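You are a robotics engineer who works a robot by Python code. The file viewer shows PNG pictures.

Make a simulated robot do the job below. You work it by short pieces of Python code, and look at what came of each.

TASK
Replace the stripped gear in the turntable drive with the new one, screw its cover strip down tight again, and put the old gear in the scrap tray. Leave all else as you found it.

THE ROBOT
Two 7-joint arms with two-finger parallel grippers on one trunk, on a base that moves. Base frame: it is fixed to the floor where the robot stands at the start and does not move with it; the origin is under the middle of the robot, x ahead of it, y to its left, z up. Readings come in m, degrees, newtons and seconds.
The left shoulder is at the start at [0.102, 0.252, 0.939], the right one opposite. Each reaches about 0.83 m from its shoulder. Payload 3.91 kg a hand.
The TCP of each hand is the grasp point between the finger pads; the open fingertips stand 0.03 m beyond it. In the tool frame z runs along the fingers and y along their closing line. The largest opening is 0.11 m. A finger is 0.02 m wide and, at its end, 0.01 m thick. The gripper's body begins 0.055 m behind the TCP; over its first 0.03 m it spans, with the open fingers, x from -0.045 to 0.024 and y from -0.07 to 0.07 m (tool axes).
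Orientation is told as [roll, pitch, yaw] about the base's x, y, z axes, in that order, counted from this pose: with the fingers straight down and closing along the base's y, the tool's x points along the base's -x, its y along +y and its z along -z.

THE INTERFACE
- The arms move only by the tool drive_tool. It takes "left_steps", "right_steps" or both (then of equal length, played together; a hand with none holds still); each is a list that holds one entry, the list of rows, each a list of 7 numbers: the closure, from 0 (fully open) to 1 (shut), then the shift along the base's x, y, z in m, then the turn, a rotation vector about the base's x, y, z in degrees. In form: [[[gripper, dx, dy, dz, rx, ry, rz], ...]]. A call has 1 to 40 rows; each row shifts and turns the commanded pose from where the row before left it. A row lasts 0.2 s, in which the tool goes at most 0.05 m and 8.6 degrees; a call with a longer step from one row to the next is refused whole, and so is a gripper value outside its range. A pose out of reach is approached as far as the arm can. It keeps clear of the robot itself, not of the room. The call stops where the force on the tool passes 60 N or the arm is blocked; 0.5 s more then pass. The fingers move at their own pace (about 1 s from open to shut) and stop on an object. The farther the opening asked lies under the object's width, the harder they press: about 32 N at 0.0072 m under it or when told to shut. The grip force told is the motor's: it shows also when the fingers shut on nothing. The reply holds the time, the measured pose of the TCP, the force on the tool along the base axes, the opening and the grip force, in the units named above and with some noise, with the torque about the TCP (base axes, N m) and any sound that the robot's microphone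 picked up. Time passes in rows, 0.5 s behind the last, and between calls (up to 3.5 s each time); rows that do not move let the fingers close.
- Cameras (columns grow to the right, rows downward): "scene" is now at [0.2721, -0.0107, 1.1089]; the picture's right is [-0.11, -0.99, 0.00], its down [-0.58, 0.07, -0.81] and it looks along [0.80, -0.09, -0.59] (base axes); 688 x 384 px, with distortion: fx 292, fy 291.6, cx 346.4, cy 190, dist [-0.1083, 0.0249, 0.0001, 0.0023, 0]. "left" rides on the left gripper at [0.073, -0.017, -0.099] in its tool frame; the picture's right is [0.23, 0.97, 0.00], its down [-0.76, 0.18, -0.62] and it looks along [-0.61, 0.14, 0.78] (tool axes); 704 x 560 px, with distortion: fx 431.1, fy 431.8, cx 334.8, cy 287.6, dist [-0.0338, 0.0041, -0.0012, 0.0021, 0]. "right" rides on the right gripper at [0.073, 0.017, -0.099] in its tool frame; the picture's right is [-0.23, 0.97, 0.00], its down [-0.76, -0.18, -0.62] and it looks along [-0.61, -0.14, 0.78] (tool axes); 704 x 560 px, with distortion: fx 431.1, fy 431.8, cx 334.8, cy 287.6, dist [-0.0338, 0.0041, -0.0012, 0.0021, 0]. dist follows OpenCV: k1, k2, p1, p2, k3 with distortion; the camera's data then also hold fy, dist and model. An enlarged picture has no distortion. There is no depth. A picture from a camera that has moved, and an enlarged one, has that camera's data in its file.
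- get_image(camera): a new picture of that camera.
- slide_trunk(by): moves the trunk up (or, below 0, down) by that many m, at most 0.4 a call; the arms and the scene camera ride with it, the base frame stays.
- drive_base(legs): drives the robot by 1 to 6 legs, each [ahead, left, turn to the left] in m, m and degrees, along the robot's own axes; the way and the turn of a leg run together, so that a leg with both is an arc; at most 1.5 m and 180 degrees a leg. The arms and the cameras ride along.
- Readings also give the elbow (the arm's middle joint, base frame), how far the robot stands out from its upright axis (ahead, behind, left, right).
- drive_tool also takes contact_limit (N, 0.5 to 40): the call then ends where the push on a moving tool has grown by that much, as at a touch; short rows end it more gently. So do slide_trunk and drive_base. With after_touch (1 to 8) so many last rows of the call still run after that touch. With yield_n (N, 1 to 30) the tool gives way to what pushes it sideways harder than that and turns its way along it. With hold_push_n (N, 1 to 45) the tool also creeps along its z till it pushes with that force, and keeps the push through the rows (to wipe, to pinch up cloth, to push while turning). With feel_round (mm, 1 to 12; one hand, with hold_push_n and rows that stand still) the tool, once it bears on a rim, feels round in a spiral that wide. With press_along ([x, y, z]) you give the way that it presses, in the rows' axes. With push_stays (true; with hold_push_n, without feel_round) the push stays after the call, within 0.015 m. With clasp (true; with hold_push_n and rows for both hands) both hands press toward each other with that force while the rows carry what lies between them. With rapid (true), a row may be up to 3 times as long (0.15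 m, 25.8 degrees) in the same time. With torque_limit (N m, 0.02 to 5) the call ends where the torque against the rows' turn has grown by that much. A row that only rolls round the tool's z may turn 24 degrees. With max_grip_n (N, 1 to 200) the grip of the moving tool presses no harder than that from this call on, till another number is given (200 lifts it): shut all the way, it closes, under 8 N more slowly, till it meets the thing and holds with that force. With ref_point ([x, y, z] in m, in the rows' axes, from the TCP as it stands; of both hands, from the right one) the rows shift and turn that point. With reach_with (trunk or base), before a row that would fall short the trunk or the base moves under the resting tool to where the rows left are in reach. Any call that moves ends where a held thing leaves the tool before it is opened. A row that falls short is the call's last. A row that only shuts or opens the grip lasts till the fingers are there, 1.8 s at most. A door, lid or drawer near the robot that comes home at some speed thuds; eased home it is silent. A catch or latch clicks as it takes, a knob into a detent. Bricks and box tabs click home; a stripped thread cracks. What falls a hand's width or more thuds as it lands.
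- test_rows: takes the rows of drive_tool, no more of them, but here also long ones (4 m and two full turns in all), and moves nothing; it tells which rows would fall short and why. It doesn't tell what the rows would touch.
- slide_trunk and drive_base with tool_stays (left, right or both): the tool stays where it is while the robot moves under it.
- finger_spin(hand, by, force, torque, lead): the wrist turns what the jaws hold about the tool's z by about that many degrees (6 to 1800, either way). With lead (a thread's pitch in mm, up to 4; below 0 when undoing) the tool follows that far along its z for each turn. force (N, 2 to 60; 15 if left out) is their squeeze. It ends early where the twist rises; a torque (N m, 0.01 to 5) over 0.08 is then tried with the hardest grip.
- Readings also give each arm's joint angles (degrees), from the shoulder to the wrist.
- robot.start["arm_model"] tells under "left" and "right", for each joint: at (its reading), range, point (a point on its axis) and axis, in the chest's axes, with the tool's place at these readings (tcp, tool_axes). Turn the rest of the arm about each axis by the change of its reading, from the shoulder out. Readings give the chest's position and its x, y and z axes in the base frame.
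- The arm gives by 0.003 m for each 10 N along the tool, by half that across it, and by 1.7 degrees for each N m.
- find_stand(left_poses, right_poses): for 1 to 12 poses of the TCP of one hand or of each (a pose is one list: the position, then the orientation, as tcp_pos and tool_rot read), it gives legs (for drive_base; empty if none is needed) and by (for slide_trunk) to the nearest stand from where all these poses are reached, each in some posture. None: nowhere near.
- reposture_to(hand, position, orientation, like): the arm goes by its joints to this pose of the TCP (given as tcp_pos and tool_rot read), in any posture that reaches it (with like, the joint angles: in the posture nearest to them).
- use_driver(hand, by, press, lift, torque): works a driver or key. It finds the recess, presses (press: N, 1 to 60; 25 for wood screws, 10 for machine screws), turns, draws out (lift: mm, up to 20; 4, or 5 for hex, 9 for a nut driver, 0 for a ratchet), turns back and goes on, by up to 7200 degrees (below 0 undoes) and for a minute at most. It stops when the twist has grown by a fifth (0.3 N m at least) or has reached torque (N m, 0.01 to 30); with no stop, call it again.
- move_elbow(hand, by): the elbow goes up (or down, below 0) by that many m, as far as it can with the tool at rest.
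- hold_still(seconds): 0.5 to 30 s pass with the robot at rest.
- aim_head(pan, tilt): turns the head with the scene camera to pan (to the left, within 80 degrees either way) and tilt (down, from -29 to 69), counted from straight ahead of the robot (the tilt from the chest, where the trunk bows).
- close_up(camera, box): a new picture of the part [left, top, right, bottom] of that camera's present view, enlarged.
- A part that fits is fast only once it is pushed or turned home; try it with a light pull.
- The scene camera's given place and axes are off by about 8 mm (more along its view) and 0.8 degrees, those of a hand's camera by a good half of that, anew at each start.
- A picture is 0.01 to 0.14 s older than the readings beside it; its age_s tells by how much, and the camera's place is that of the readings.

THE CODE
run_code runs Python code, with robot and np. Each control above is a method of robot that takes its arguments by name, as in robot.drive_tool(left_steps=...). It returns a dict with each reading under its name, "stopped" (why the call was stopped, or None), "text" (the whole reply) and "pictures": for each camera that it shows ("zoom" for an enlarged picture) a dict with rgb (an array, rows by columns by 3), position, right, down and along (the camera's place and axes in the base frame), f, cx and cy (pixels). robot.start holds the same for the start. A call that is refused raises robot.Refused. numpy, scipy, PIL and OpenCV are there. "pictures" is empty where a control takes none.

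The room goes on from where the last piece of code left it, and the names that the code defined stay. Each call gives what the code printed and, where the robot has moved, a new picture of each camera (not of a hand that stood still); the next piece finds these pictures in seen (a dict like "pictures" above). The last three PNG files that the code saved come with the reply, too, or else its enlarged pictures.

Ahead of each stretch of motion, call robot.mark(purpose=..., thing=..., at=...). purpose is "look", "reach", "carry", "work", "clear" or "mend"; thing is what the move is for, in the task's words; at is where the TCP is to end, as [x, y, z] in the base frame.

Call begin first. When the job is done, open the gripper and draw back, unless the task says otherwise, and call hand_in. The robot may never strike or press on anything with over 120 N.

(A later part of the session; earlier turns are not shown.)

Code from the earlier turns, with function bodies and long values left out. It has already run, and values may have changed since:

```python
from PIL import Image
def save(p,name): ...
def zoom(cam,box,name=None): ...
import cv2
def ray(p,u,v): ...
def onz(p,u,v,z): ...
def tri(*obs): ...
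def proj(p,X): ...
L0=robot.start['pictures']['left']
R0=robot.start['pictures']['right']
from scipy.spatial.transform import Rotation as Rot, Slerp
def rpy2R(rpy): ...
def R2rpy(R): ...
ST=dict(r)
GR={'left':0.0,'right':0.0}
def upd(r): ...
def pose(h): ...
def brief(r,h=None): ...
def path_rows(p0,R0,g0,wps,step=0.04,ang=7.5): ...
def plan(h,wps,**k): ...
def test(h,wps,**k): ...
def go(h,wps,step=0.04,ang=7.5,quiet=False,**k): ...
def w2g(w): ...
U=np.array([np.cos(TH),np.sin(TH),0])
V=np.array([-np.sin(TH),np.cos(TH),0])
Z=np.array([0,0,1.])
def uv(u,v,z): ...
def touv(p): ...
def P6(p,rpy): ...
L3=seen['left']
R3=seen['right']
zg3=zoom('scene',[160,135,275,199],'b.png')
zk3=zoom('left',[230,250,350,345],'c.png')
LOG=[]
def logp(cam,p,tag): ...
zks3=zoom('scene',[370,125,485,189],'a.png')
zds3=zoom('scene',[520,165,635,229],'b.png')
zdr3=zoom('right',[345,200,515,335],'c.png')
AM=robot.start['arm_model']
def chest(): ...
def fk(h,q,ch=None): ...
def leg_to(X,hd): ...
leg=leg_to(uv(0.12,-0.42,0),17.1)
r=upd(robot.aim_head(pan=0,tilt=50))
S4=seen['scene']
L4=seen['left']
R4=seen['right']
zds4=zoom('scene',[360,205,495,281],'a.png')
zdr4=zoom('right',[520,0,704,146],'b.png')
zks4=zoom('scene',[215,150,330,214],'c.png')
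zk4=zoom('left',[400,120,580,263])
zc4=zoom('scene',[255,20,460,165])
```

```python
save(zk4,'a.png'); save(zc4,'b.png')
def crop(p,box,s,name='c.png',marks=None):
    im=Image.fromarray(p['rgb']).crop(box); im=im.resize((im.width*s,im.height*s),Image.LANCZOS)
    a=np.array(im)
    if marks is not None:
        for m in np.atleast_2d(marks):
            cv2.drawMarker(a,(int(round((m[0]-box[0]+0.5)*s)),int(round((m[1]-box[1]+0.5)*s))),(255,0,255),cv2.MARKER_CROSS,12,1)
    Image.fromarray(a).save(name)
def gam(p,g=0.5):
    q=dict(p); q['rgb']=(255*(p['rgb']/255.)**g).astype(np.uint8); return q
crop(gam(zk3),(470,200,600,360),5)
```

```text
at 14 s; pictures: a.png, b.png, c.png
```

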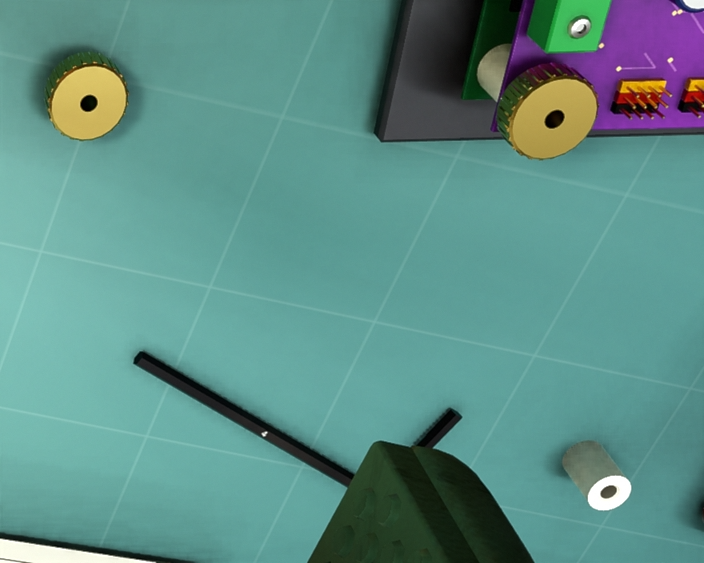

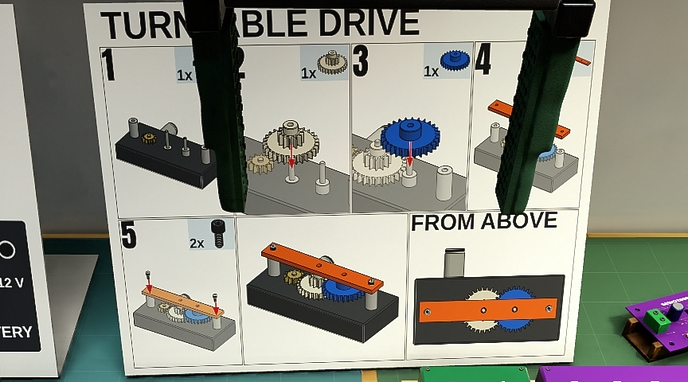

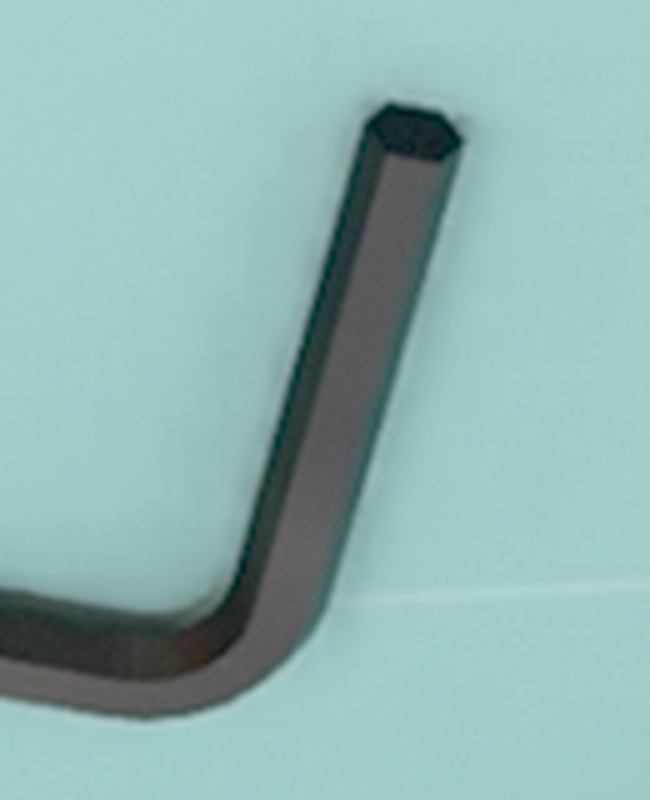

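```python
for n,a,b in [('scrR',(566,143),(182,253)),('h1',(313,150),(536,155)),('h2',(432,149),(363,202)),('stripFR',(602,183),(142,206))]:
    X,e=tri((zds4,*a),(zdr4,*b)); print(n,X,touv(X),e, touv(onz(zdr4,*b,0.8678 if n!='scrR' else 0.872)))
for n,a,b in [('tip',(464,206),(137,357)),('short',(197,212),(456,413))]:
    X,e=tri((zks4,*a),(zk4,*b)); print(n,X,e,onz(zk4,*b,0.802))
print(tri((zk3,112,262),(zk4,137,357)),tri((zk3,553,226),(zk4,456,413)))
from scipy.optimize import least_squares
def ik(h,p,R,q0,w=0.002,ch=None,margin=3):
    lo,hi=np.array(AM[h]['range']).T; lo=lo+margin; hi=hi-margin; q0=np.array(q0,float)
    def res(q):
        pp,RR,_=fk(h,q,ch)
        return np.r_[(pp-p)*10,Rot.from_matrix(RR@R.T).as_rotvec()*2,w*np.radians(q-q0)]
    s=least_squares(res,np.clip(q0,lo+0.1,hi-0.1),bounds=(lo,hi),max_nfev=60)
    return s.x,float(np.linalg.norm(s.fun[:6]))
def iks(h,p,R,n=12,seed=0):
    rng=np.random.default_rng(seed); lo,hi=np.array(AM[h]['range']).T; out=[]
    for i in range(n):
        q,e=ik(h,p,R,ST[h+'_joint angles'] if i==0 else rng.uniform(lo,hi))
        if e<0.005: out.append(q); print(np.round(q),'elbow',touv(fk(h,q)[2][3]).round(2))
    return out
print('pick'); a=iks('left',np.array([0.793,-0.04,0.831]),rpy2R([0,0,90]))
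print('pick -90'); a=iks('left',np.array([0.793,-0.04,0.831]),rpy2R([0,0,-90]),n=4)
print('screw'); a=iks('right',uv(0.566,-0.47,0.96),rpy2R([0,0,17]))
```

```text
scrR [ 0.7307 -0.4332  0.8666] [ 0.571  -0.6289  0.8666] [0.0023, 0.0023] [ 0.5716 -0.6302  0.872 ]
h1 [ 0.7046 -0.3529  0.8636] [ 0.5697 -0.5445  0.8636] [0.0017, 0.0017] [ 0.5702 -0.5461  0.8678]
h2 [ 0.717  -0.391   0.8637] [ 0.5704 -0.5845  0.8637] [0.0021, 0.0021] [ 0.5713 -0.5856  0.8678]
stripFR [ 0.7212 -0.4459  0.8629] [ 0.5582 -0.6383  0.8629] [0.0026, 0.0026] [ 0.5594 -0.6392  0.8678]
tip [ 0.797  -0.066   0.7951] [0.0032, 0.0032] [ 0.7951 -0.0659  0.802 ]
short [0.7631 0.0263 0.7985] [0.0031, 0.0031] [0.7628 0.0276 0.802 ]
(array([ 0.7945, -0.0665,  0.8015]), [0.001, 0.001]) (array([0.7619, 0.0263, 0.8024]), [0.001, 0.001])
pick
[102.  19. -76.  62.  73. -90. 115.] elbow [ 0.5  -0.09  1.03]
[ 133.    8. -144.   62.  134.  -56.  106.] elbow [ 0.51 -0.14  1.18]
[  83.    3.  -27.   62. -155.  110.  -83.] elbow [ 0.47 -0.16  0.94]
[  96.   17.  -63.   62. -118.   96.  -68.] elbow [ 0.49 -0.1   1.  ]
[113.  19. -97.  62. -91.  80. -64.] elbow [ 0.51 -0.09  1.08]
[ 105.   19.  -82.   62. -103.   87.  -65.] elbow [ 0.5  -0.09  1.04]
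[  80.  -20.   15.   62.  154.  110. -110.] elbow [ 0.45 -0.27  0.94]
pick -90
[107.  20. -86.  62.  80. -85. -64.] elbow [ 0.5  -0.08  1.05]
[ 133.    7. -144.   62.  -46.   56.  106.] elbow [ 0.51 -0.14  1.18]
screw
[ 165.    3. -139.  106.  139.  -48.   60.] elbow [ 0.43 -0.67  1.34]
[112.  21. -76. 106. -93. 103. -97.] elbow [ 0.5  -0.76  1.08]
[130.  22. -97. 106. -80.  85. -98.] elbow [ 0.5  -0.77  1.17]
[ 160.    8. -133.  106.  -50.   53. -113.] elbow [ 0.44 -0.7   1.32]
[ 103.   18.  -66.  106.   80. -112.   82.] elbow [ 0.5  -0.75  1.04]
at 14 s; pictures: none, as the robot has not moved
```

```python
rr=[robot.get_image(camera='left') for i in range(4)]
print(rr[0].keys()); print(rr[0]['text'])
for x in rr: print(x.get('left_tcp_pos'),x['pictures']['left']['position'],x['pictures']['left']['along'],x.get('clock'))
```

```text
dict_keys(['stopped', 'text', 'taken', 'pictures'])
taken
None [ 0.6487 -0.2789  1.2314] [ 0.5421  0.3102 -0.781 ] None
None [ 0.6487 -0.2789  1.2314] [ 0.5421  0.3102 -0.781 ] None
None [ 0.6487 -0.2789  1.2314] [ 0.5421  0.3102 -0.781 ] None
None [ 0.6487 -0.2789  1.2314] [ 0.5421  0.3102 -0.781 ] None
at 14 s; pictures: none, as the robot has not moved
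```

```python
def camR(p): return np.array([p['right'],p['down'],p['along']],float).T
for h,p,pos,rot in [('left',L0,[0.4972,-0.0225,0.9523],[0.1,-0.1,0]),('left',L3,[0.4966,-0.0215,1.1324],[0.1,-0.1,-0.1]),('left',L4,ST['left_tcp_pos'],ST['left_tool_rot']),('right',R0,[0.4008,-0.4192,1.0317],[0,-0.1,0.1]),('right',R3,[0.4015,-0.4193,1.2124],[0,0.2,0]),('right',R4,ST['right_tcp_pos'],ST['right_tool_rot'])]:
    R=rpy2R(rot); print(h,R.T@(p['position']-np.array(pos)),(R.T@camR(p)).T.ravel())
def smooth_rows(p0,R0,g0,wps,n=None,step=0.045,ang=8.0,blend=0.25,ease=True):
    P=[np.array(p0,float)];Rs=[R0];G=[g0]
    for w in wps:
        P.append(P[-1] if w[0] is None else np.array(w[0],float)); Rs.append(Rs[-1] if w[1] is None else w[1]); G.append(G[-1] if w[2] is None else w[2])
    P=np.array(P)
    c=[max(np.linalg.norm(P[i+1]-P[i])/step,np.degrees(Rot.from_matrix(Rs[i+1]@Rs[i].T).magnitude())/ang,0.3) for i in range(len(wps))]
    T=np.r_[0,np.cumsum(c)]
    need=int(np.ceil(T[-1]+(2 if ease else 0)))
    if n is None: n=need
    if n==0: return need
    wv=np.ones(n)
    if ease and n>=5: wv[[0,-1]]=0.35; wv[[1,-2]]=0.7
    elif ease and n>=3: wv[[0,-1]]=0.6
    s=np.r_[0,np.cumsum(wv)]/wv.sum()*T[-1]; s[-1]=T[-1]
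    sl=Slerp(T,Rot.from_matrix(Rs))
    lin=lambda t: np.array([np.interp(t,T,P[:,k]) for k in range(3)])
    def pos(t):
        for i in range(1,len(T)-1):
            b=blend*min(c[i-1],c[i])
            if b>0 and abs(t-T[i])<b:
                a=(t-T[i]+b)/(2*b); return (1-a)**2*lin(T[i]-b)+2*a*(1-a)*P[i]+a*a*lin(T[i]+b)
        return lin(t)
    ps=np.array([pos(t) for t in s]); rs=sl(s); gs=np.interp(s,T,G)
    return [[float(gs[i+1])]+[float(a) for a in ps[i+1]-ps[i]]+[float(a) for a in (rs[i+1]*rs[i].inv()).as_rotvec(degrees=True)] for i in range(n)]
def mk(left=None,right=None,hold=0,**k):
    W={h:w for h,w in (('left',left),('right',right)) if w}
    n=max(smooth_rows(*pose(h),GR[h],w,n=0,**k) for h,w in W.items())
    out={}
    for h,w in W.items():
        rows=smooth_rows(*pose(h),GR[h],w,n=n,**k); out[h+'_steps']=[rows+[[rows[-1][0],0,0,0,0,0,0]]*hold]
    return out
def tst(st):
    t=robot.test_rows(**st)['text']; print({k:len(v[0]) for k,v in st.items()},t); return t.startswith('every row')
def run(st,quiet=False,**k):
    r=upd(robot.drive_tool(**st,**k))
    for key,v in st.items():
        h=key.split('_')[0]; GR[h]=v[0][-1][0]
    if not quiet: brief(r,h if len(st)==1 else None)
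    return r
RU=lambda a: Rot.from_rotvec(U*np.radians(a)).as_matrix()
RV=lambda a: Rot.from_rotvec(V*np.radians(a)).as_matrix()
RZ=lambda a: Rot.from_rotvec(Z*np.radians(a)).as_matrix()
RA=RU(-45)@rpy2R([0,0,17.1-90]); RB=RU(45)@rpy2R([0,0,17.1])
pA=uv(0.56,-0.36,1.0); pB=pA+RA@np.array([-0.057,0,0.028])
print(touv(pB))
print('A'); a=iks('left',pA,RA,n=6)
print('B'); a=iks('right',pB,RB,n=6)
st=mk(left=[((0.790,-0.040,0.93),rpy2R([0,0,90]),w2g(0.03)),((0.794,-0.040,0.865),None,None)])
tst(st)
```

```text
left [ 0.0737 -0.015  -0.101 ] [ 0.2281  0.9736  0.0006 -0.7631  0.1791 -0.6211 -0.6047  0.1412  0.7838]
left [ 0.0726 -0.0167 -0.0993] [ 0.2268  0.9739  0.0014 -0.7628  0.1785 -0.6216 -0.6057  0.1399  0.7834]
left [ 0.0737 -0.0157 -0.0998] [ 0.226   0.9741 -0.001  -0.7617  0.1762 -0.6235 -0.6073  0.1416  0.7818]
right [ 0.0738  0.0177 -0.0998] [-0.2293  0.9734 -0.0007 -0.7616 -0.1799 -0.6226 -0.6061 -0.1423  0.7827]
right [ 0.0755  0.0175 -0.0985] [-0.2263  0.9741 -0.0019 -0.7584 -0.1775 -0.6272 -0.6112 -0.1405  0.779 ]
right [ 0.0742  0.0173 -0.098 ] [-0.2282  0.9736  0.0006 -0.7601 -0.1779 -0.6249 -0.6084 -0.1431  0.7806]
[ 0.56   -0.4201  1.0205]
A
[ 87.  36. -47. 118.  91. -78. -19.] elbow [0.43 0.01 0.98]
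[ 162.   32. -141.  118.   -8.   24.  105.] elbow [ 0.41 -0.01  1.3 ]
[-42. 135.  70. 118. -57.  38. 147.] elbow [0.43 0.05 1.19]
[ 85.  35. -44. 118. -90.  81. 161.] elbow [0.43 0.   0.97]
B
[-45. 144.  78. 114. 116. -40.  68.] elbow [ 0.46 -0.84  1.19]
{'left_steps': 13} every row is in reach
at 14 s; pictures: scene
```

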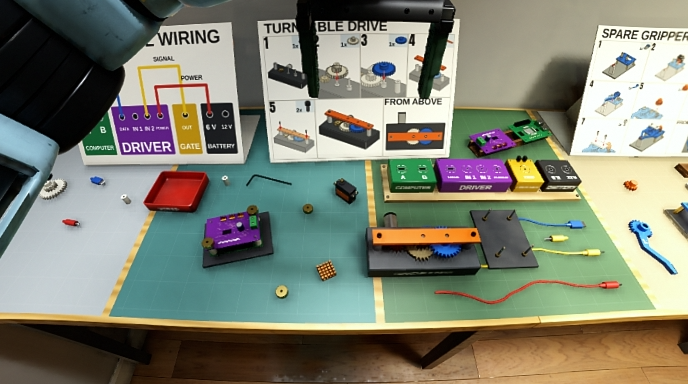

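```python
robot.mark(purpose='reach',thing='hex key',at=[0.794,-0.040,0.831])
r=run(st)
```

```text
left pos [0.7934, -0.0411, 0.866] rot [-0.1, 0.2, 90.0] F [0.5, 0.5, 0.8] M [-0.02, 0.0, 0.0] w 0.0299 gf 0.1 q [115.5, 20.1, -95.1, 63.9, 90.1, -83.1, 117.1]
stopped: None | clock 16.9
  > left joints allow a turn about the tool's z of: [280.0, -50.0]
at 17 s; pictures: scene, left
```

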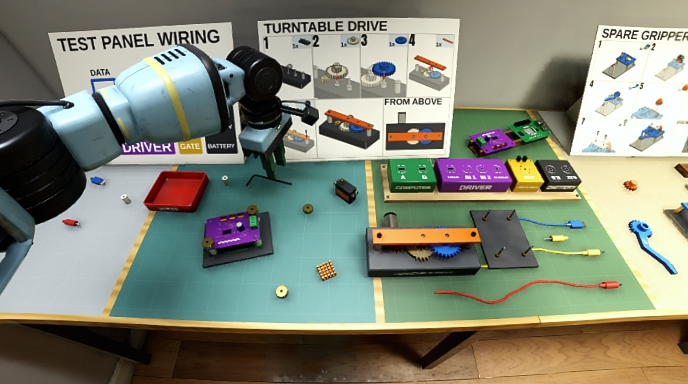

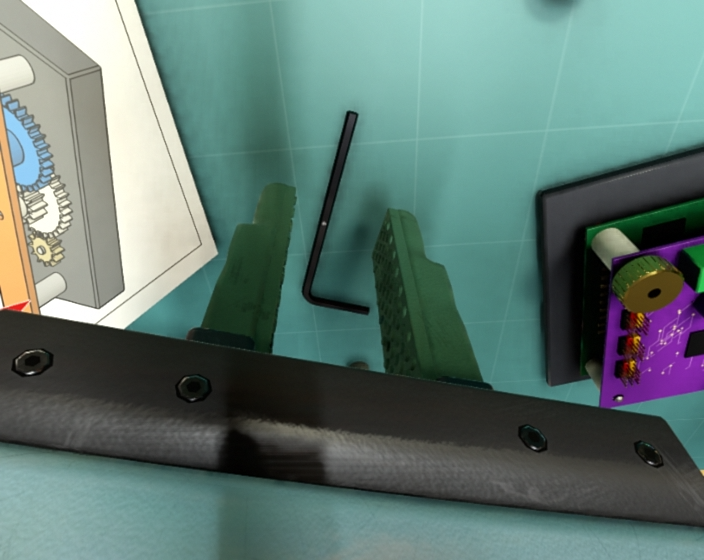

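```python
L5=seen['left'];S5=seen['scene']
zk5=zoom('left',[210,95,500,326],'a.png')
zf5=zoom('left',[245,160,455,327]); save(gam(zf5,0.6),'b.png')
zs5=zoom('scene',[205,120,345,198],'c.png')
for c,p,t in [('left',L5,'L5'),('left',zk5,'zk5')]: logp(c,p,t)
P5=pose('left')
for n,a in dict(tip=(351.5,113),bend=(306,299),short=(369,310.5)).items(): print(n,onz(L5,*a,0.802))
p,R=pose('left')
for t in [(0.01,-0.015,0.03),(-0.01,-0.015,0.03),(0.01,0.015,0.03),(-0.01,0.015,0.03)]: print(t,proj(zf5,p+R@np.array(t)))
```

```text
tip [ 0.7919 -0.0681  0.802 ]
bend [0.7915 0.0243 0.802 ]
short [0.7587 0.0244 0.802 ]
(0.01, -0.015, 0.03) [160.3815  85.2505]
(-0.01, -0.015, 0.03) [128.7533 255.576 ]
(0.01, 0.015, 0.03) [454.3461 148.341 ]
(-0.01, 0.015, 0.03) [400.808  309.1613]
at 17 s; pictures: a.png, b.png, c.png
```

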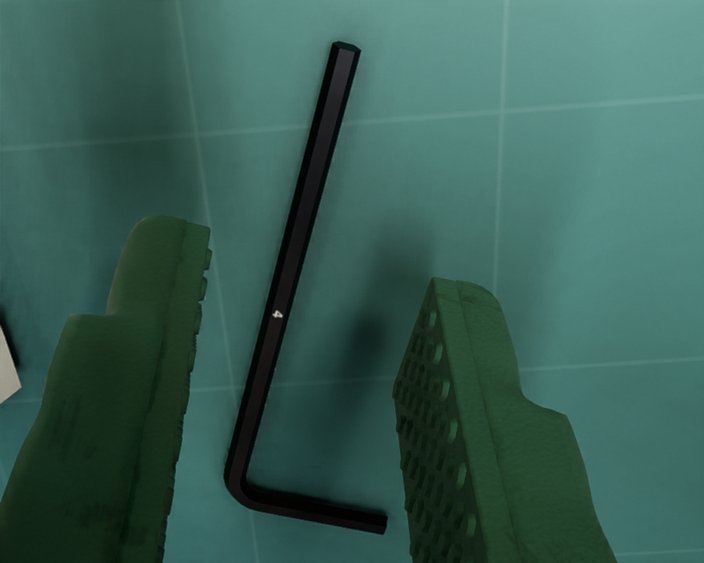

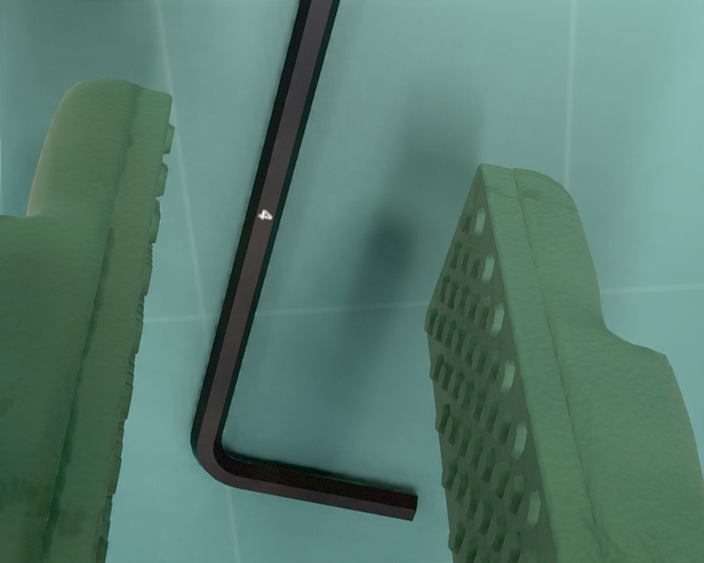

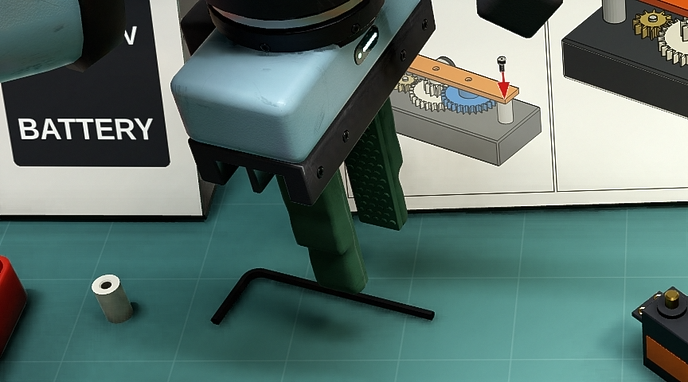

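```python
g=GR['left']
rows=[[g,0.0002,0,-0.012,0,0,0],[g,0,0,-0.010,0,0,0],[g,0,0,-0.005,0,0,0],[g,0,0,-0.003,0,0,0]]+[[g,0,0,-0.001,0,0,0]]*10
r=run({'left_steps':[rows]},contact_limit=3)
```

```text
left pos [0.7945, -0.04, 0.8297] rot [-0.1, 0.2, 90.0] F [-0.4, 1.1, 0.1] M [-0.02, 0.02, -0.02] w 0.0299 gf 0.0 q [112.6, 19.2, -96.9, 61.8, 89.2, -79.4, 116.2]
stopped: stopped in row 13 (left hand): the force on the tool changed by as much as was asked; the commanded pose now lies on the row's line, as far along as the tool got | clock 20.4
  > left joints allow a turn about the tool's z of: [280.0, -50.0]
  > stopped in row 13 (left hand): the force on the tool changed by as much as was asked; the commanded pose now lies on the row's line, as far along as the tool got
at 20 s; pictures: scene, left
```

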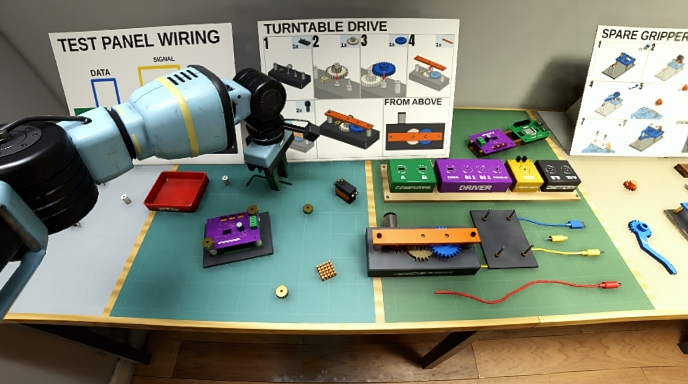

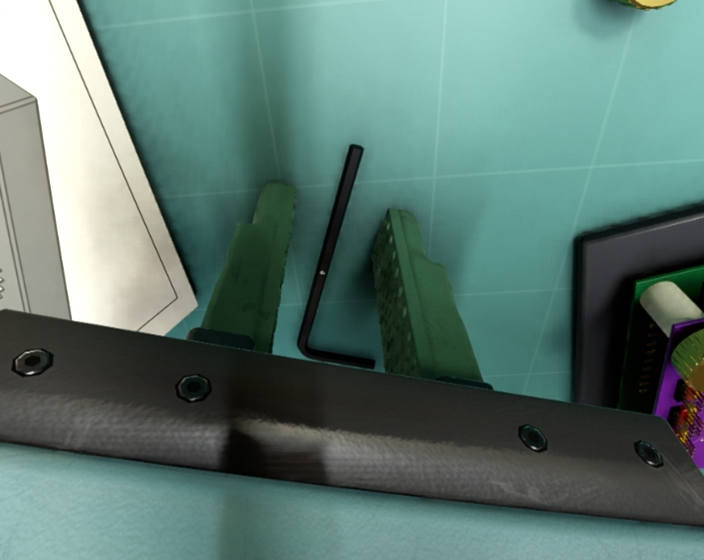

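```python
L6=seen['left']; logp('left',L6,'L6'); KEYPOSE=pose('left')
zk6=zoom('left',[190,130,500,377]); logp('left',zk6,'zk6')
r=run({'left_steps':[[[w2g(0.012),0,0,0.0003,0,0,0],[1,0,0,0,0,0,0],[1,0,0,0,0,0,0]]]},max_grip_n=15)
z=zoom('left',[190,130,500,377]); save(gam(z,0.6),'a.png')
```

```text
left pos [0.7944, -0.04, 0.8297] rot [-0.1, 0.2, 90.0] F [0.5, 0.2, 1.5] M [-0.01, 0.02, 0.03] w 0.0037 gf 17.0 q [112.5, 19.2, -96.9, 61.8, 89.2, -79.4, 116.2]
stopped: None | clock 22.6
  > left joints allow a turn about the tool's z of: [280.0, -50.0]
at 23 s; pictures: scene, left, a.png
```

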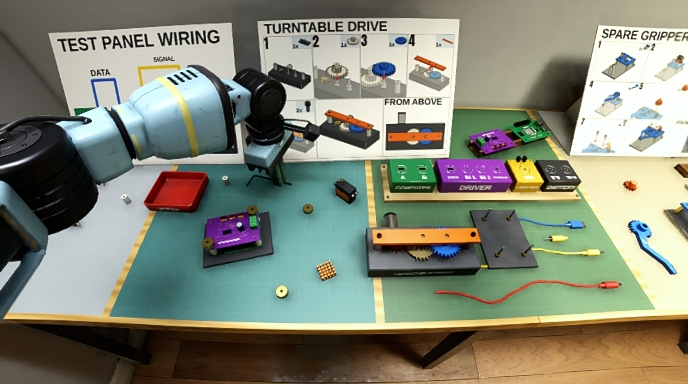

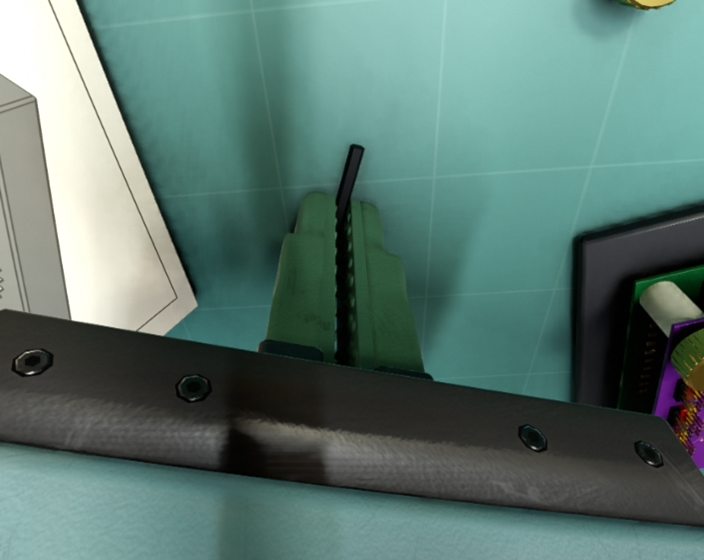

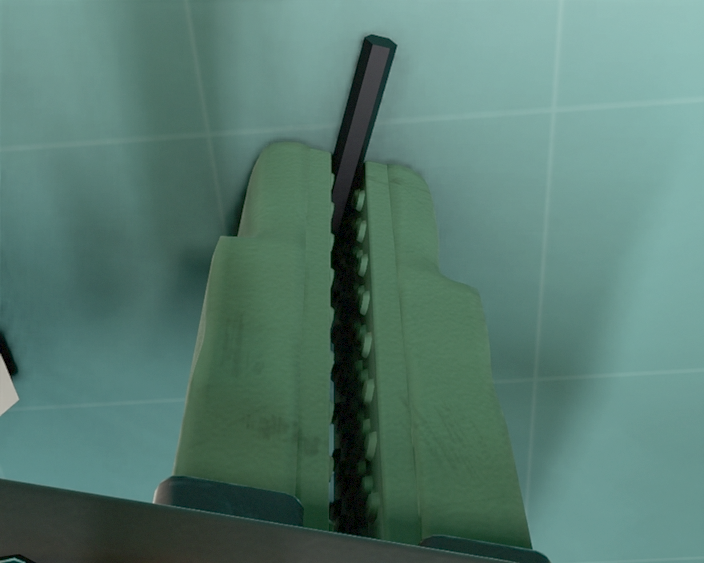

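```python
pA=uv(0.56,-0.36,1.0); pB=pA+RA@np.array([-0.057,0,0.028]); pB0=pB-RB[:,2]*0.075
print(touv(pB0),R2rpy(RB))
tst(mk(right=[(pB0,RB,w2g(0.04)),(pB,None,None)]))
tst(mk(right=[(pB0,RB,w2g(0.04)),(pB,None,None),(uv(0.566,-0.47,0.96),rpy2R([0,0,17]),None),(uv(0.566,-0.625,0.96),None,None)]))
q,e=ik('right',pB0,RB,[95,40,-55,115,91,-78,71]); print(q,e,touv(fk('right',q)[2][3]))
for v in (-0.47,-0.625):
    q2,e=ik('right',uv(0.566,v,0.96),rpy2R([0,0,17]),[120,30,-85,106,90,-95,83]); print(q2,e,touv(fk('right',q2)[2][3]))
p,R=pose('left')
stA=mk(left=[(p+[-0.005,0,0.05],None,None),(uv(0.68,-0.28,0.96),rpy2R([0,0,50]),None),(uv(0.60,-0.33,1.0),RU(-15)@rpy2R([0,0,-20]),None),(pA,RA,None)])
tst(stA)
```

```text
[ 0.56   -0.4731  1.0735] [45.   0.  17.1]
{'right_steps': 13} every row is in reach
{'right_steps': 22} right hand would fall short: row 14, 15, 16, 17 (row 14: joint 2 at its end (1 is at the shoulder); short by 0.006 m and 3.0 degrees; another posture of the arm reaches the last pose; with reach_with the robot looks for a place from which the rows are in reach)
[100.3861  35.9059 -49.8695 115.0552 100.0867 -78.8459  75.4551] 4.1390979038419854e-07 [ 0.4555 -0.8476  1.0446]
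[119.412   22.3617 -84.8409 105.6895  92.1635 -95.0551  83.3071] 2.447094706147739e-07 [ 0.5001 -0.7702  1.1219]
[118.8194  47.9488 -83.873  116.4145  92.8966 -95.5501  68.4642] 1.024737116782521e-06 [ 0.4255 -0.898   1.1189]
{'left_steps': 25} every row is in reach
at 23 s; pictures: scene
```

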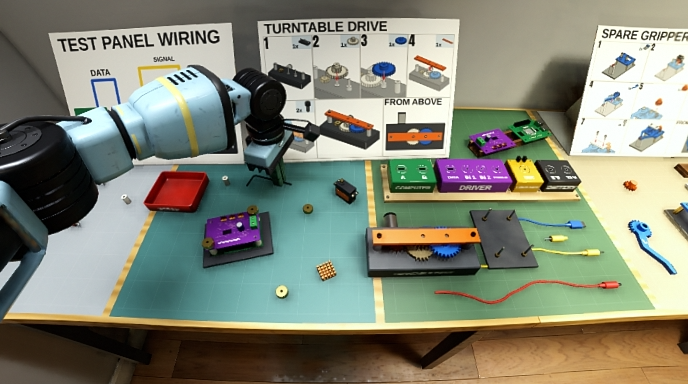

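```python
pB0=pB-RB[:,2]*0.09
F=lambda a:[float(x) for x in a]
robot.mark(purpose='reach',thing='hex key',at=F(pB))
r=upd(robot.reposture_to(hand='right',position=F(pB0),orientation=F(R2rpy(RB)),like=[104,38,-56,115,98,-75,75]))
brief(r,'right')
R7=robot.get_image(camera='right')['pictures']['right']; logp('right',R7,'R7'); save(R7,'a.png')
if r['stopped'] is None:
    robot.mark(purpose='carry',thing='hex key',at=F(pA))
    n=len(stA['left_steps'][0])
    stA['right_steps']=[[[w2g(0.03),0,0,0,0,0,0]]*n]
    r=run(stA)
```

```text
right pos [0.6771, -0.2975, 1.0848] rot [44.9, 0.0, 16.9] F [-0.2, 0.3, 0.1] M [-0.03, -0.01, 0.0] w 0.1099 gf 0.0 q [116.0, 43.9, -67.8, 114.9, 111.1, -66.3, 71.2]
stopped: None | clock 27.0
left pos [0.6398, -0.1815, 1.0021] rot [0.5, -45.4, -73.3] F [-0.3, -0.6, -0.5] M [0.0, -0.02, -0.03] w 0.0037 gf 16.5 q [105.5, 45.5, -70.9, 118.6, 101.3, -59.7, -21.0]
right pos [0.6772, -0.2977, 1.0849] rot [44.9, 0.0, 16.9] F [0.3, -0.5, -0.8] M [0.03, 0.0, -0.01] w 0.0299 gf 0.0 q [115.8, 44.0, -67.8, 114.9, 111.0, -66.3, 71.1]
stopped: None | clock 32.4
  > left joints allow a turn about the tool's z of: [150.0, -240.0]
  > right joints allow a turn about the tool's z of: [140.0, -240.0]
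at 32 s; pictures: scene, right, left, a.png
```

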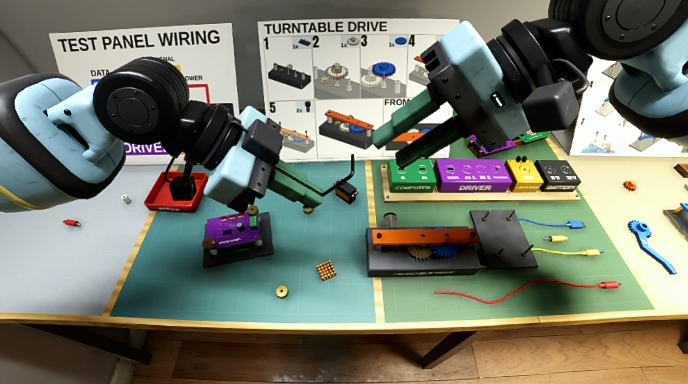

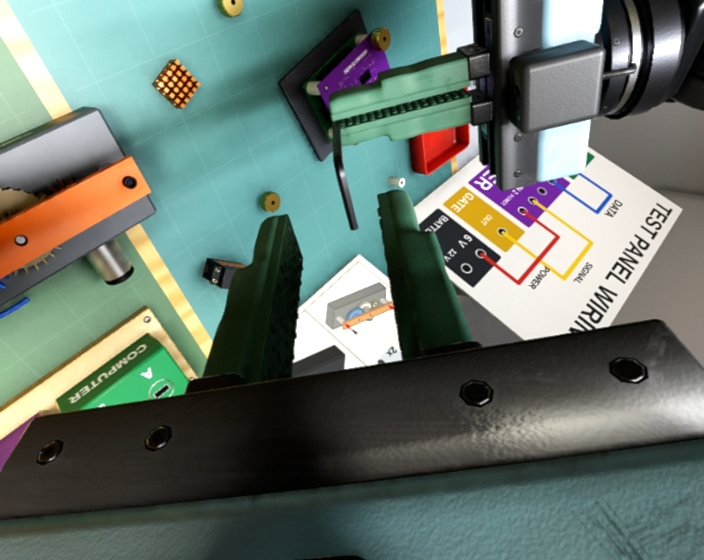

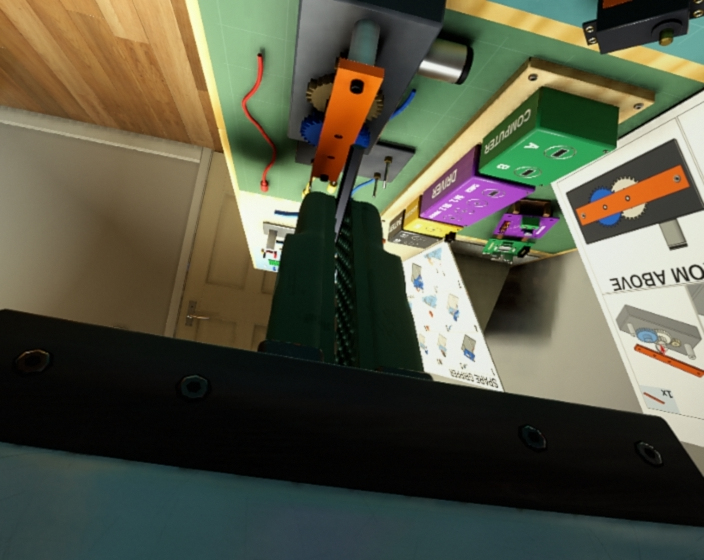

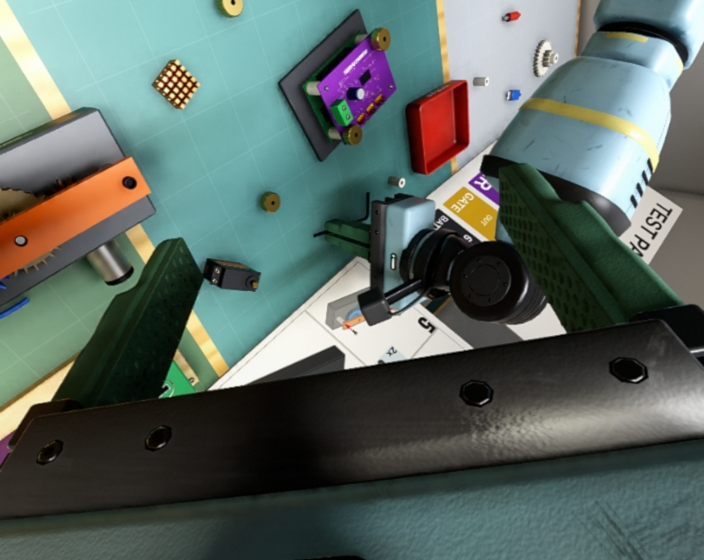

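```python
L8=seen['left'];R8=seen['right'];S8=seen['scene']
zl8=zoom('left',[270,30,470,190]); zr8=zoom('right',[0,130,200,290]); zr8b=zoom('right',[240,20,440,240])
for c,p,t in [('left',L8,'L8'),('left',zl8,'zl8'),('right',R8,'R8'),('right',zr8,'zr8'),('right',zr8b,'zr8b')]: logp(c,p,t)
LM={'N1':(tri((L0,101,185),(L3,185,102))[0],0.004),
    'N2':(tri((L4,423,145),(L3,201,254))[0],0.004),
    'N3':(tri((L4,653,87),(L3,330,178))[0],0.004),
    'N4':(tri((L4,542,149),(L3,274,244))[0],0.004),
    'SP':(tri((L4,556,245),(L3,360,298))[0],0.004),
    'sL':(uv(0.569,-0.4725,0.868),0.009),'sR':(uv(0.569,-0.627,0.868),0.009),
    'h1':(uv(0.568,-0.543,0.866),0.006),'h2':(uv(0.568,-0.583,0.866),0.006)}
print({k:v[0] for k,v in LM.items()})
from scipy import ndimage as ndi
def blob(p,X,dia,name,sr=0.008,cam=None):
    c=cam or p
    d=(X-c['position'])@np.array(c['along'])
    if d<0.03 or d/np.linalg.norm(X-c['position'])<0.55: return None
    q=proj(c,X); s=p['f']/d; H,W=p['rgb'].shape[:2]; m=dia*s+2
    if not(m<q[0]<W-m and m<q[1]<H-m) or dia*s<3.5: return None
    im=p['rgb'].astype(float)
    g=im[...,0] if name[0]!='h' else im[...,0]-0.5*im[...,2]
    sig=dia*s/2/1.5
    Lg=ndi.gaussian_laplace(g,sig)*sig*sig
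    yy,xx=np.mgrid[:H,:W]; Lg[(xx-q[0])**2+(yy-q[1])**2>(sr*s)**2]=-1e9
    y,x=np.unravel_index(np.argmax(Lg),Lg.shape); x=float(x);y=float(y)
    for it in range(3):
        rr=np.hypot(xx-x,yy-y); ring=(rr>dia*s*0.85)&(rr<dia*s*1.1+1); ins=rr<=dia*s*0.85+0.5
        bg=np.median(g[ring]); lo=np.percentile(g[rr<dia*s*0.35+0.5],50)
        w=np.clip((bg-g[ins])/(bg-lo+1e-6),0.25,0.75)-0.25
        if w.sum()<=0: return None
        x=(xx[ins]*w).sum()/w.sum(); y=(yy[ins]*w).sum()/w.sum()
    return np.array([x,y]),s
OBS=[]
for i,e in enumerate(LOG):
    for n,(X,dia) in LM.items():
        b=blob(e['p'],X,dia,n,sr=0.012 if e['cam']=='scene' else 0.007)
        if b: OBS.append((i,n,b[0],b[1]))
def montage(obs,name,cols=12,T=90):
    rows=(len(obs)+cols-1)//cols; M=np.zeros((rows*T,cols*T,3),np.uint8)
    for k,(i,n,q,s) in enumerate(obs):
        sc=T/(0.03*s); A=np.array([[sc,0,T/2-q[0]*sc],[0,sc,T/2-q[1]*sc]])
        t=cv2.warpAffine(LOG[i]['p']['rgb'],A,(T,T),flags=cv2.INTER_CUBIC)
        cv2.drawMarker(t,(T//2,T//2),(0,255,0),cv2.MARKER_CROSS,7,1)
        cv2.putText(t,f"{k} {n} {LOG[i]['tag']}",(1,10),0,0.35,(255,255,255),1)
        M[k//cols*T:(k//cols+1)*T,k%cols*T:(k%cols+1)*T]=t
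    Image.fromarray(M).save(name)
montage(OBS,'a.png'); print(len(OBS))
```

```text
{'N1': array([ 0.5649, -0.1496,  0.8128]), 'N2': array([ 0.7393, -0.1273,  0.8099]), 'N3': array([ 0.5941, -0.0032,  0.8484]), 'N4': array([ 0.68  , -0.0444,  0.8479]), 'SP': array([0.7543, 0.0709, 0.8194]), 'sL': array([ 0.6828, -0.2843,  0.868 ]), 'sR': array([ 0.7282, -0.432 ,  0.868 ]), 'h1': array([ 0.7026, -0.352 ,  0.866 ]), 'h2': array([ 0.7143, -0.3902,  0.866 ])}
86
at 32 s; pictures: a.png
```

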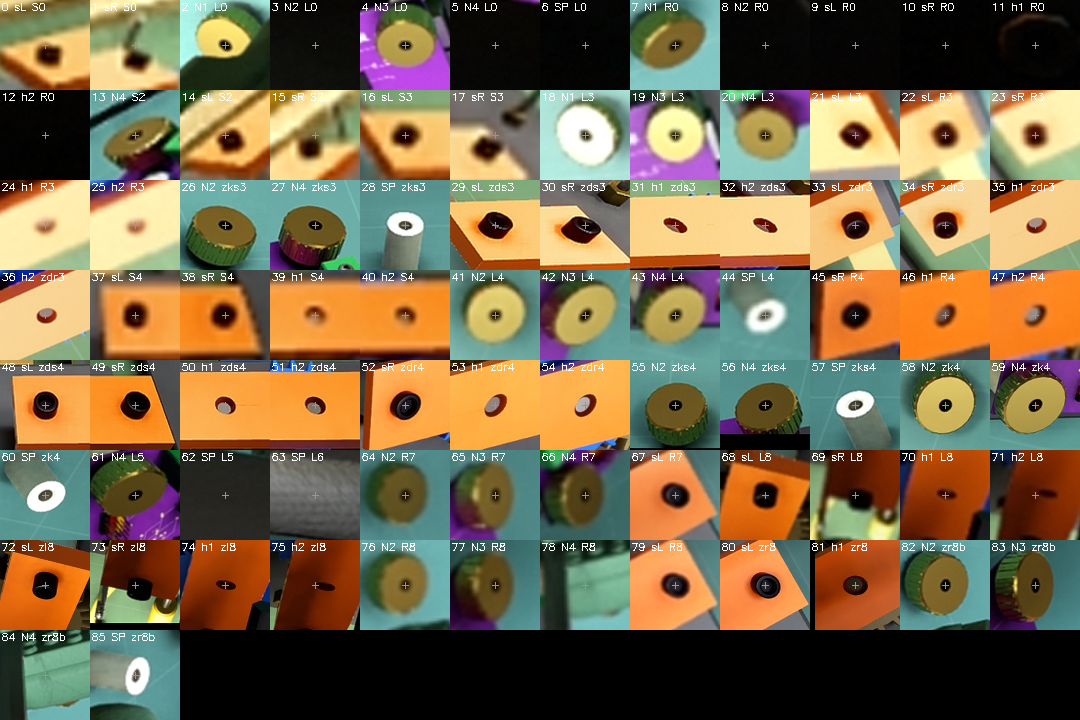

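```python
bad={0,1,3,5,6,8,9,10,11,12,14,15,16,17,30,35,36,62,63,69,71,73,75,78,84}
OBS=[o for k,o in enumerate(OBS) if k not in bad]
zf8=zoom('right',[230,100,440,267]); save(gam(zf8,0.6),'a.png')
zs8=zoom('scene',[280,125,430,209]); save(gam(zs8,0.7),'b.png')
zlk8=zoom('left',[190,130,500,377]); save(gam(zlk8,0.5),'c.png')
```

```text
at 32 s; pictures: a.png, b.png, c.png
```

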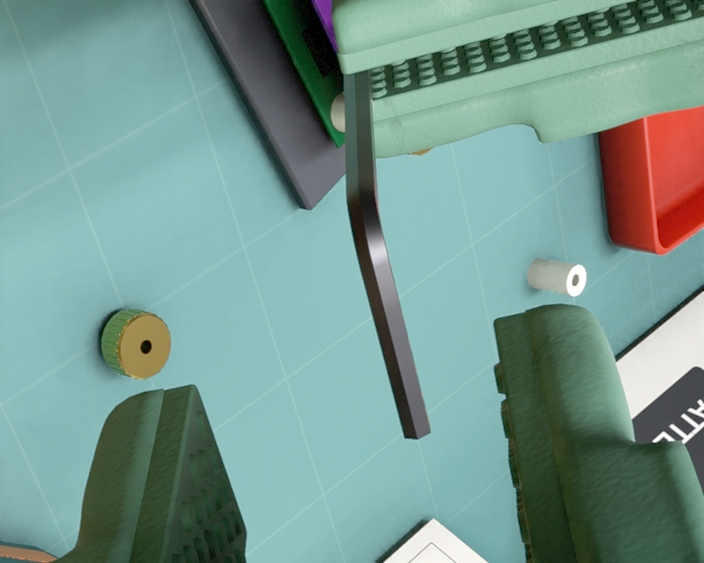

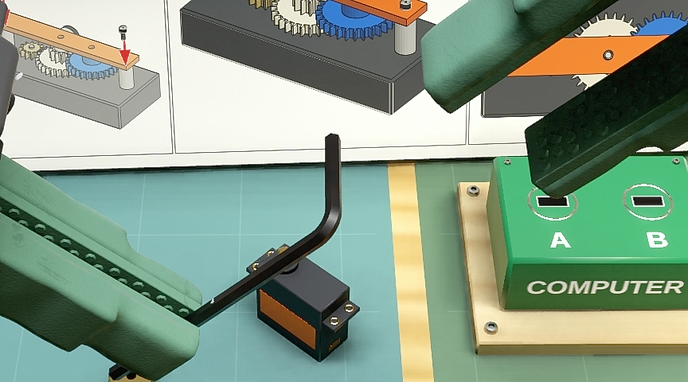

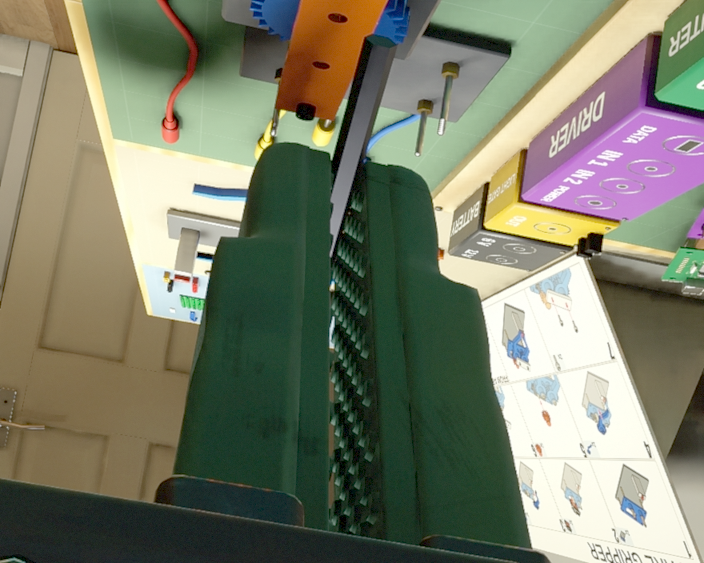

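```python
def orth(M):
    u,_,vt=np.linalg.svd(M); return u@vt
NOM={'left':(np.array([0.0734,-0.0170,-0.0993]),orth(np.array([[0.2275,0.9738,0],[-0.7615,0.1779,-0.6233],[-0.607,0.1418,0.782]]).T)),
     'right':(np.array([0.0734,0.0170,-0.0993]),orth(np.array([[-0.2275,0.9738,0],[-0.7615,-0.1779,-0.6233],[-0.607,-0.1418,0.782]]).T))}
def setpose(p,o,R):
    q=dict(p); q['position']=o; q['right']=R[:,0]; q['down']=R[:,1]; q['along']=R[:,2]; return q
def adj(p,c):
    R=camR(p); return setpose(p,p['position']+R@c[:3],R@Rot.from_rotvec(c[3:]).as_matrix())
FOBS=[('left',zf5,0.0299,1,-1,(172,94),1),('left',zf5,0.0299,1,1,(482,164),1),('left',zf5,0.0299,-1,1,(426,327),1.5),
      ('left',zlk8,0.0037,1,-1,(331,153),1),('left',zlk8,0.0037,1,1,(366,161),1),
      ('left',L0,0.11,1,-1,(172,161),2),('left',L0,0.11,1,1,(498,233),2),('left',L0,0.11,-1,1,(475,273),2),
      ('right',zf8,0.0299,1,-1,(194,385),1),('right',zf8,0.0299,-1,-1,(246,528),1.5),('right',zf8,0.0299,1,1,(494,320),1),
      ('right',R0,0.11,1,-1,(182,238),2),('right',R0,0.11,-1,-1,(203,277),2),('right',R0,0.11,1,1,(500,168),2)]
CAMS=['scene','left','right']
def bundle():
    names=list(LM); keys={}
    for i,n,q,s in OBS: keys.setdefault(tuple(np.round(LOG[i]['p']['position'],4)),len(keys))
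    def unpack(x):
        return dict(zip(CAMS,x[:18].reshape(3,6))),x[18:21],dict(zip(names,x[21:21+3*len(names)].reshape(-1,3))),x[21+3*len(names):].reshape(-1,6)
    def res(x,show=False):
        C,fg,X,E=unpack(x); out=[]
        for i,n,q,s in OBS:
            e=LOG[i]; p=adj(adj(e['p'],E[keys[tuple(np.round(e['p']['position'],4))]]),C[e['cam']])
            d=(proj(p,X[n])-q); out+=list(d/(0.3+0.00015*s))
            if show and np.linalg.norm(d)/s>0.0006: print(e['tag'],n,d/s*1000)
        for h,p,w,sx,sy,q,sg in FOBS:
            pp=adj(setpose(p,*NOM[h]),C[h]); d=(proj(pp,[sx*(0.01-fg[0]),sy*(w/2+fg[1]),0.03-fg[2]])-q)/p['f']*0.145
            out+=list(d/(0.00015*sg))
            if show: print(h,w,(d*1000).round(2),end='; ')
        for c in CAMS:
            k=1 if c=='scene' else 0.55; out+=list(C[c]/(k*np.array([.005,.005,.008,.008,.008,.008])))
        out+=list((fg-[0.0002,0.0003,0.0002])/[0.0005,0.0005,0.0003]); out+=list((E/np.array([.0007]*3+[.002]*3)).ravel())
        return np.array(out)
    x0=np.r_[np.zeros(21),np.concatenate([LM[n][0] for n in names]),np.zeros(6*len(keys))]
    s=least_squares(res,x0,x_scale=0.001,loss='soft_l1',f_scale=2,max_nfev=25); C,fg,X,E=unpack(s.x); res(s.x,True)
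    print('\ncost',s.cost,'finger',fg*1000)
    for c in CAMS: print(c,C[c][:3]*1000,np.degrees(C[c][3:]))
    print('pose noise',E[:,:3].std()*1000,np.degrees(E[:,3:].std()))
    for n in names: print(n,X[n],touv(X[n]))
    return C,X
CAL,LMX=bundle()
def cw(cam,p): return adj(p,CAL[cam])
def ct(cam,p): return adj(setpose(p,*NOM[cam]),CAL[cam])
```

```text
R3 h2 [0.6113 0.4089]
S4 sL [0.4584 0.5304]
S4 h1 [0.6285 0.5742]
S4 h2 [0.6153 0.5147]
left 0.0299 [0.08 0.18]; left 0.0299 [-0.05 -0.02]; left 0.0299 [ 0.19 -1.1 ]; left 0.0037 [-0.02  0.05]; left 0.0037 [0.02 0.01]; left 0.11 [-0.15 -0.1 ]; left 0.11 [-0.08 -0.24]; left 0.11 [-0.08  0.51]; right 0.0299 [ 0.05 -0.07]; right 0.0299 [-0.11  0.25]; right 0.0299 [ 0.04 -0.04]; right 0.11 [-0.18 -0.31]; right 0.11 [0.04 0.24]; right 0.11 [-0.13  0.07]; 
cost 30.0397747402996 finger [0.5438 0.8197 0.1937]
scene [-1.4982 -2.7226 -2.6594] [ 0.0657 -0.0869 -0.4802]
left [-0.856   1.5505 -0.3026] [ 0.2757  0.1    -0.3236]
right [-1.0915 -0.5261 -4.5222] [-0.0469  0.0025  0.2693]
pose noise 0.20508869277142455 0.031006995723822872
N1 [ 0.5665 -0.152   0.8129] [ 0.4968 -0.3119  0.8129]
N2 [ 0.7382 -0.1293  0.8131] [ 0.6676 -0.3406  0.8131]
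N3 [ 0.5923 -0.0062  0.8508] [ 0.5643 -0.1801  0.8508]
N4 [ 0.6784 -0.0468  0.8507] [ 0.6346 -0.2442  0.8507]
SP [0.752  0.0706 0.8199] [ 0.7396 -0.1537  0.8199]
sL [ 0.6815 -0.2826  0.8717] [ 0.5683 -0.4705  0.8717]
sR [ 0.7295 -0.431   0.8718] [ 0.5706 -0.6264  0.8718]
h1 [ 0.7036 -0.3511  0.8694] [ 0.5692 -0.5425  0.8694]
h2 [ 0.7159 -0.3891  0.8693] [ 0.5699 -0.5825  0.8693]
at 32 s; pictures: none, as the robot has not moved
```

```python
def cpose(h,p=None):
    if p is None: p=robot.get_image(camera=h)['pictures'][h]
    R=orth(camR(p))@NOM[h][1].T; return p['position']-R@NOM[h][0],R
pl,Rl=cpose('left'); pr,Rr=cpose('right')
print(pl,R2rpy(Rl),ST['left_tcp_pos'],ST['left_tool_rot']); print(pr,R2rpy(Rr),ST['right_tcp_pos'],ST['right_tool_rot'])
print('keypose',cpose('left',L6)[0],R2rpy(cpose('left',L6)[1]))
c=ct('left',L6)
kt=onz(ct('left',zlk8),380,42,0.028); kb=onz(c,301,353,0.028); ks=onz(c,374.5,364,0.028); print('in left',kt,kb,ks)
for X in (kt,kb,ks): print('in right',Rr.T@(pl+Rl@X-pr), proj(cw('right',zf8),pl+Rl@X), proj(cw('scene',zs8),pl+Rl@X))
X,e=tri((cw('right',zf8),417,435),(cw('scene',zs8),332,137)); print('short end',Rl.T@(X-pl),Rr.T@(X-pr),e)
c=cw('left',zk5); a,b,d=onz(c,347,46,0.8017),onz(c,231,494,0.8017),onz(c,385,524,0.8017); print(a,b,d,np.linalg.norm(a-b),np.linalg.norm(b-d))
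```

```text
[ 0.6398 -0.1786  1.0008] [  0.4867 -45.4475 -73.3137] [0.6398, -0.1815, 1.0021] [0.5, -45.4, -73.3]
[ 0.676  -0.2973  1.0843] [45.0682  0.0833 16.9002] [0.6772, -0.2977, 1.0849] [44.9, 0.0, 16.9]
keypose [ 0.7927 -0.0401  0.8303] [-0.0583  0.0784 90.0257]
in left [ 0.0277 -0.0003  0.028 ] [-0.0649 -0.0001  0.028 ] [-0.0642  0.0328  0.028 ]
in right [-0.      0.0003  0.1743] [357.8659  27.428 ] [111.7266 370.1639]
in right [0.0001 0.0012 0.0817] [367.7757 228.7445] [331.2665 221.5915]
in right [-0.0327  0.0014  0.0823] [418.8768 432.5153] [328.4604 136.7743]
short end [-0.0651  0.0324  0.0284] [-0.0324  0.001   0.0813] [0.0001, 0.0001]
[ 0.7923 -0.0677  0.8017] [0.7925 0.025  0.8017] [0.759  0.0254 0.8017] 0.09271377093649254 0.033541723554937834
at 32 s; pictures: none, as the robot has not moved
```

```python
def pose(h): return cpose(h)
zk=Rl@((kt-kb)/np.linalg.norm(kt-kb)); yk=-Rl[:,2]; yk=yk-zk*(yk@zk); yk/=np.linalg.norm(yk); Rk=np.array([np.cross(yk,zk),yk,zk]).T
pk=pl+Rl@(kb+[0,0,0.0002])+zk*0.007
print(R2rpy(Rk),pk)
HAND=dict(pl=pl,Rl=Rl,pk=pk,Rk=Rk,pr=pr)
robot.mark(purpose='reach',thing='hex key',at=F(pk))
r=run(mk(right=[(pk,Rk,None)],step=0.03))
pr2,Rr2=cpose('right'); pl,Rl=cpose('left')
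for X in (kt,kb,ks): print('in right',Rr2.T@(pl+Rl@X-pr2))
```

```text
[44.551  -0.2574 17.1158] [ 0.6573 -0.2367  1.0223]
right pos [0.6603, -0.2367, 1.0217] rot [44.6, -0.3, 17.4] F [-0.2, 1.2, -0.1] M [-0.01, -0.01, -0.01] w 0.0299 gf 0.0 q [112.2, 35.2, -74.9, 114.1, 99.7, -59.0, 75.8]
stopped: None | clock 33.8
  > right joints allow a turn about the tool's z of: [100.0, -250.0]
in right [ 0.0013 -0.0017  0.0831]
in right [ 0.0014 -0.0019 -0.0095]
in right [-0.0315 -0.002  -0.0088]
at 34 s; pictures: scene, right
```

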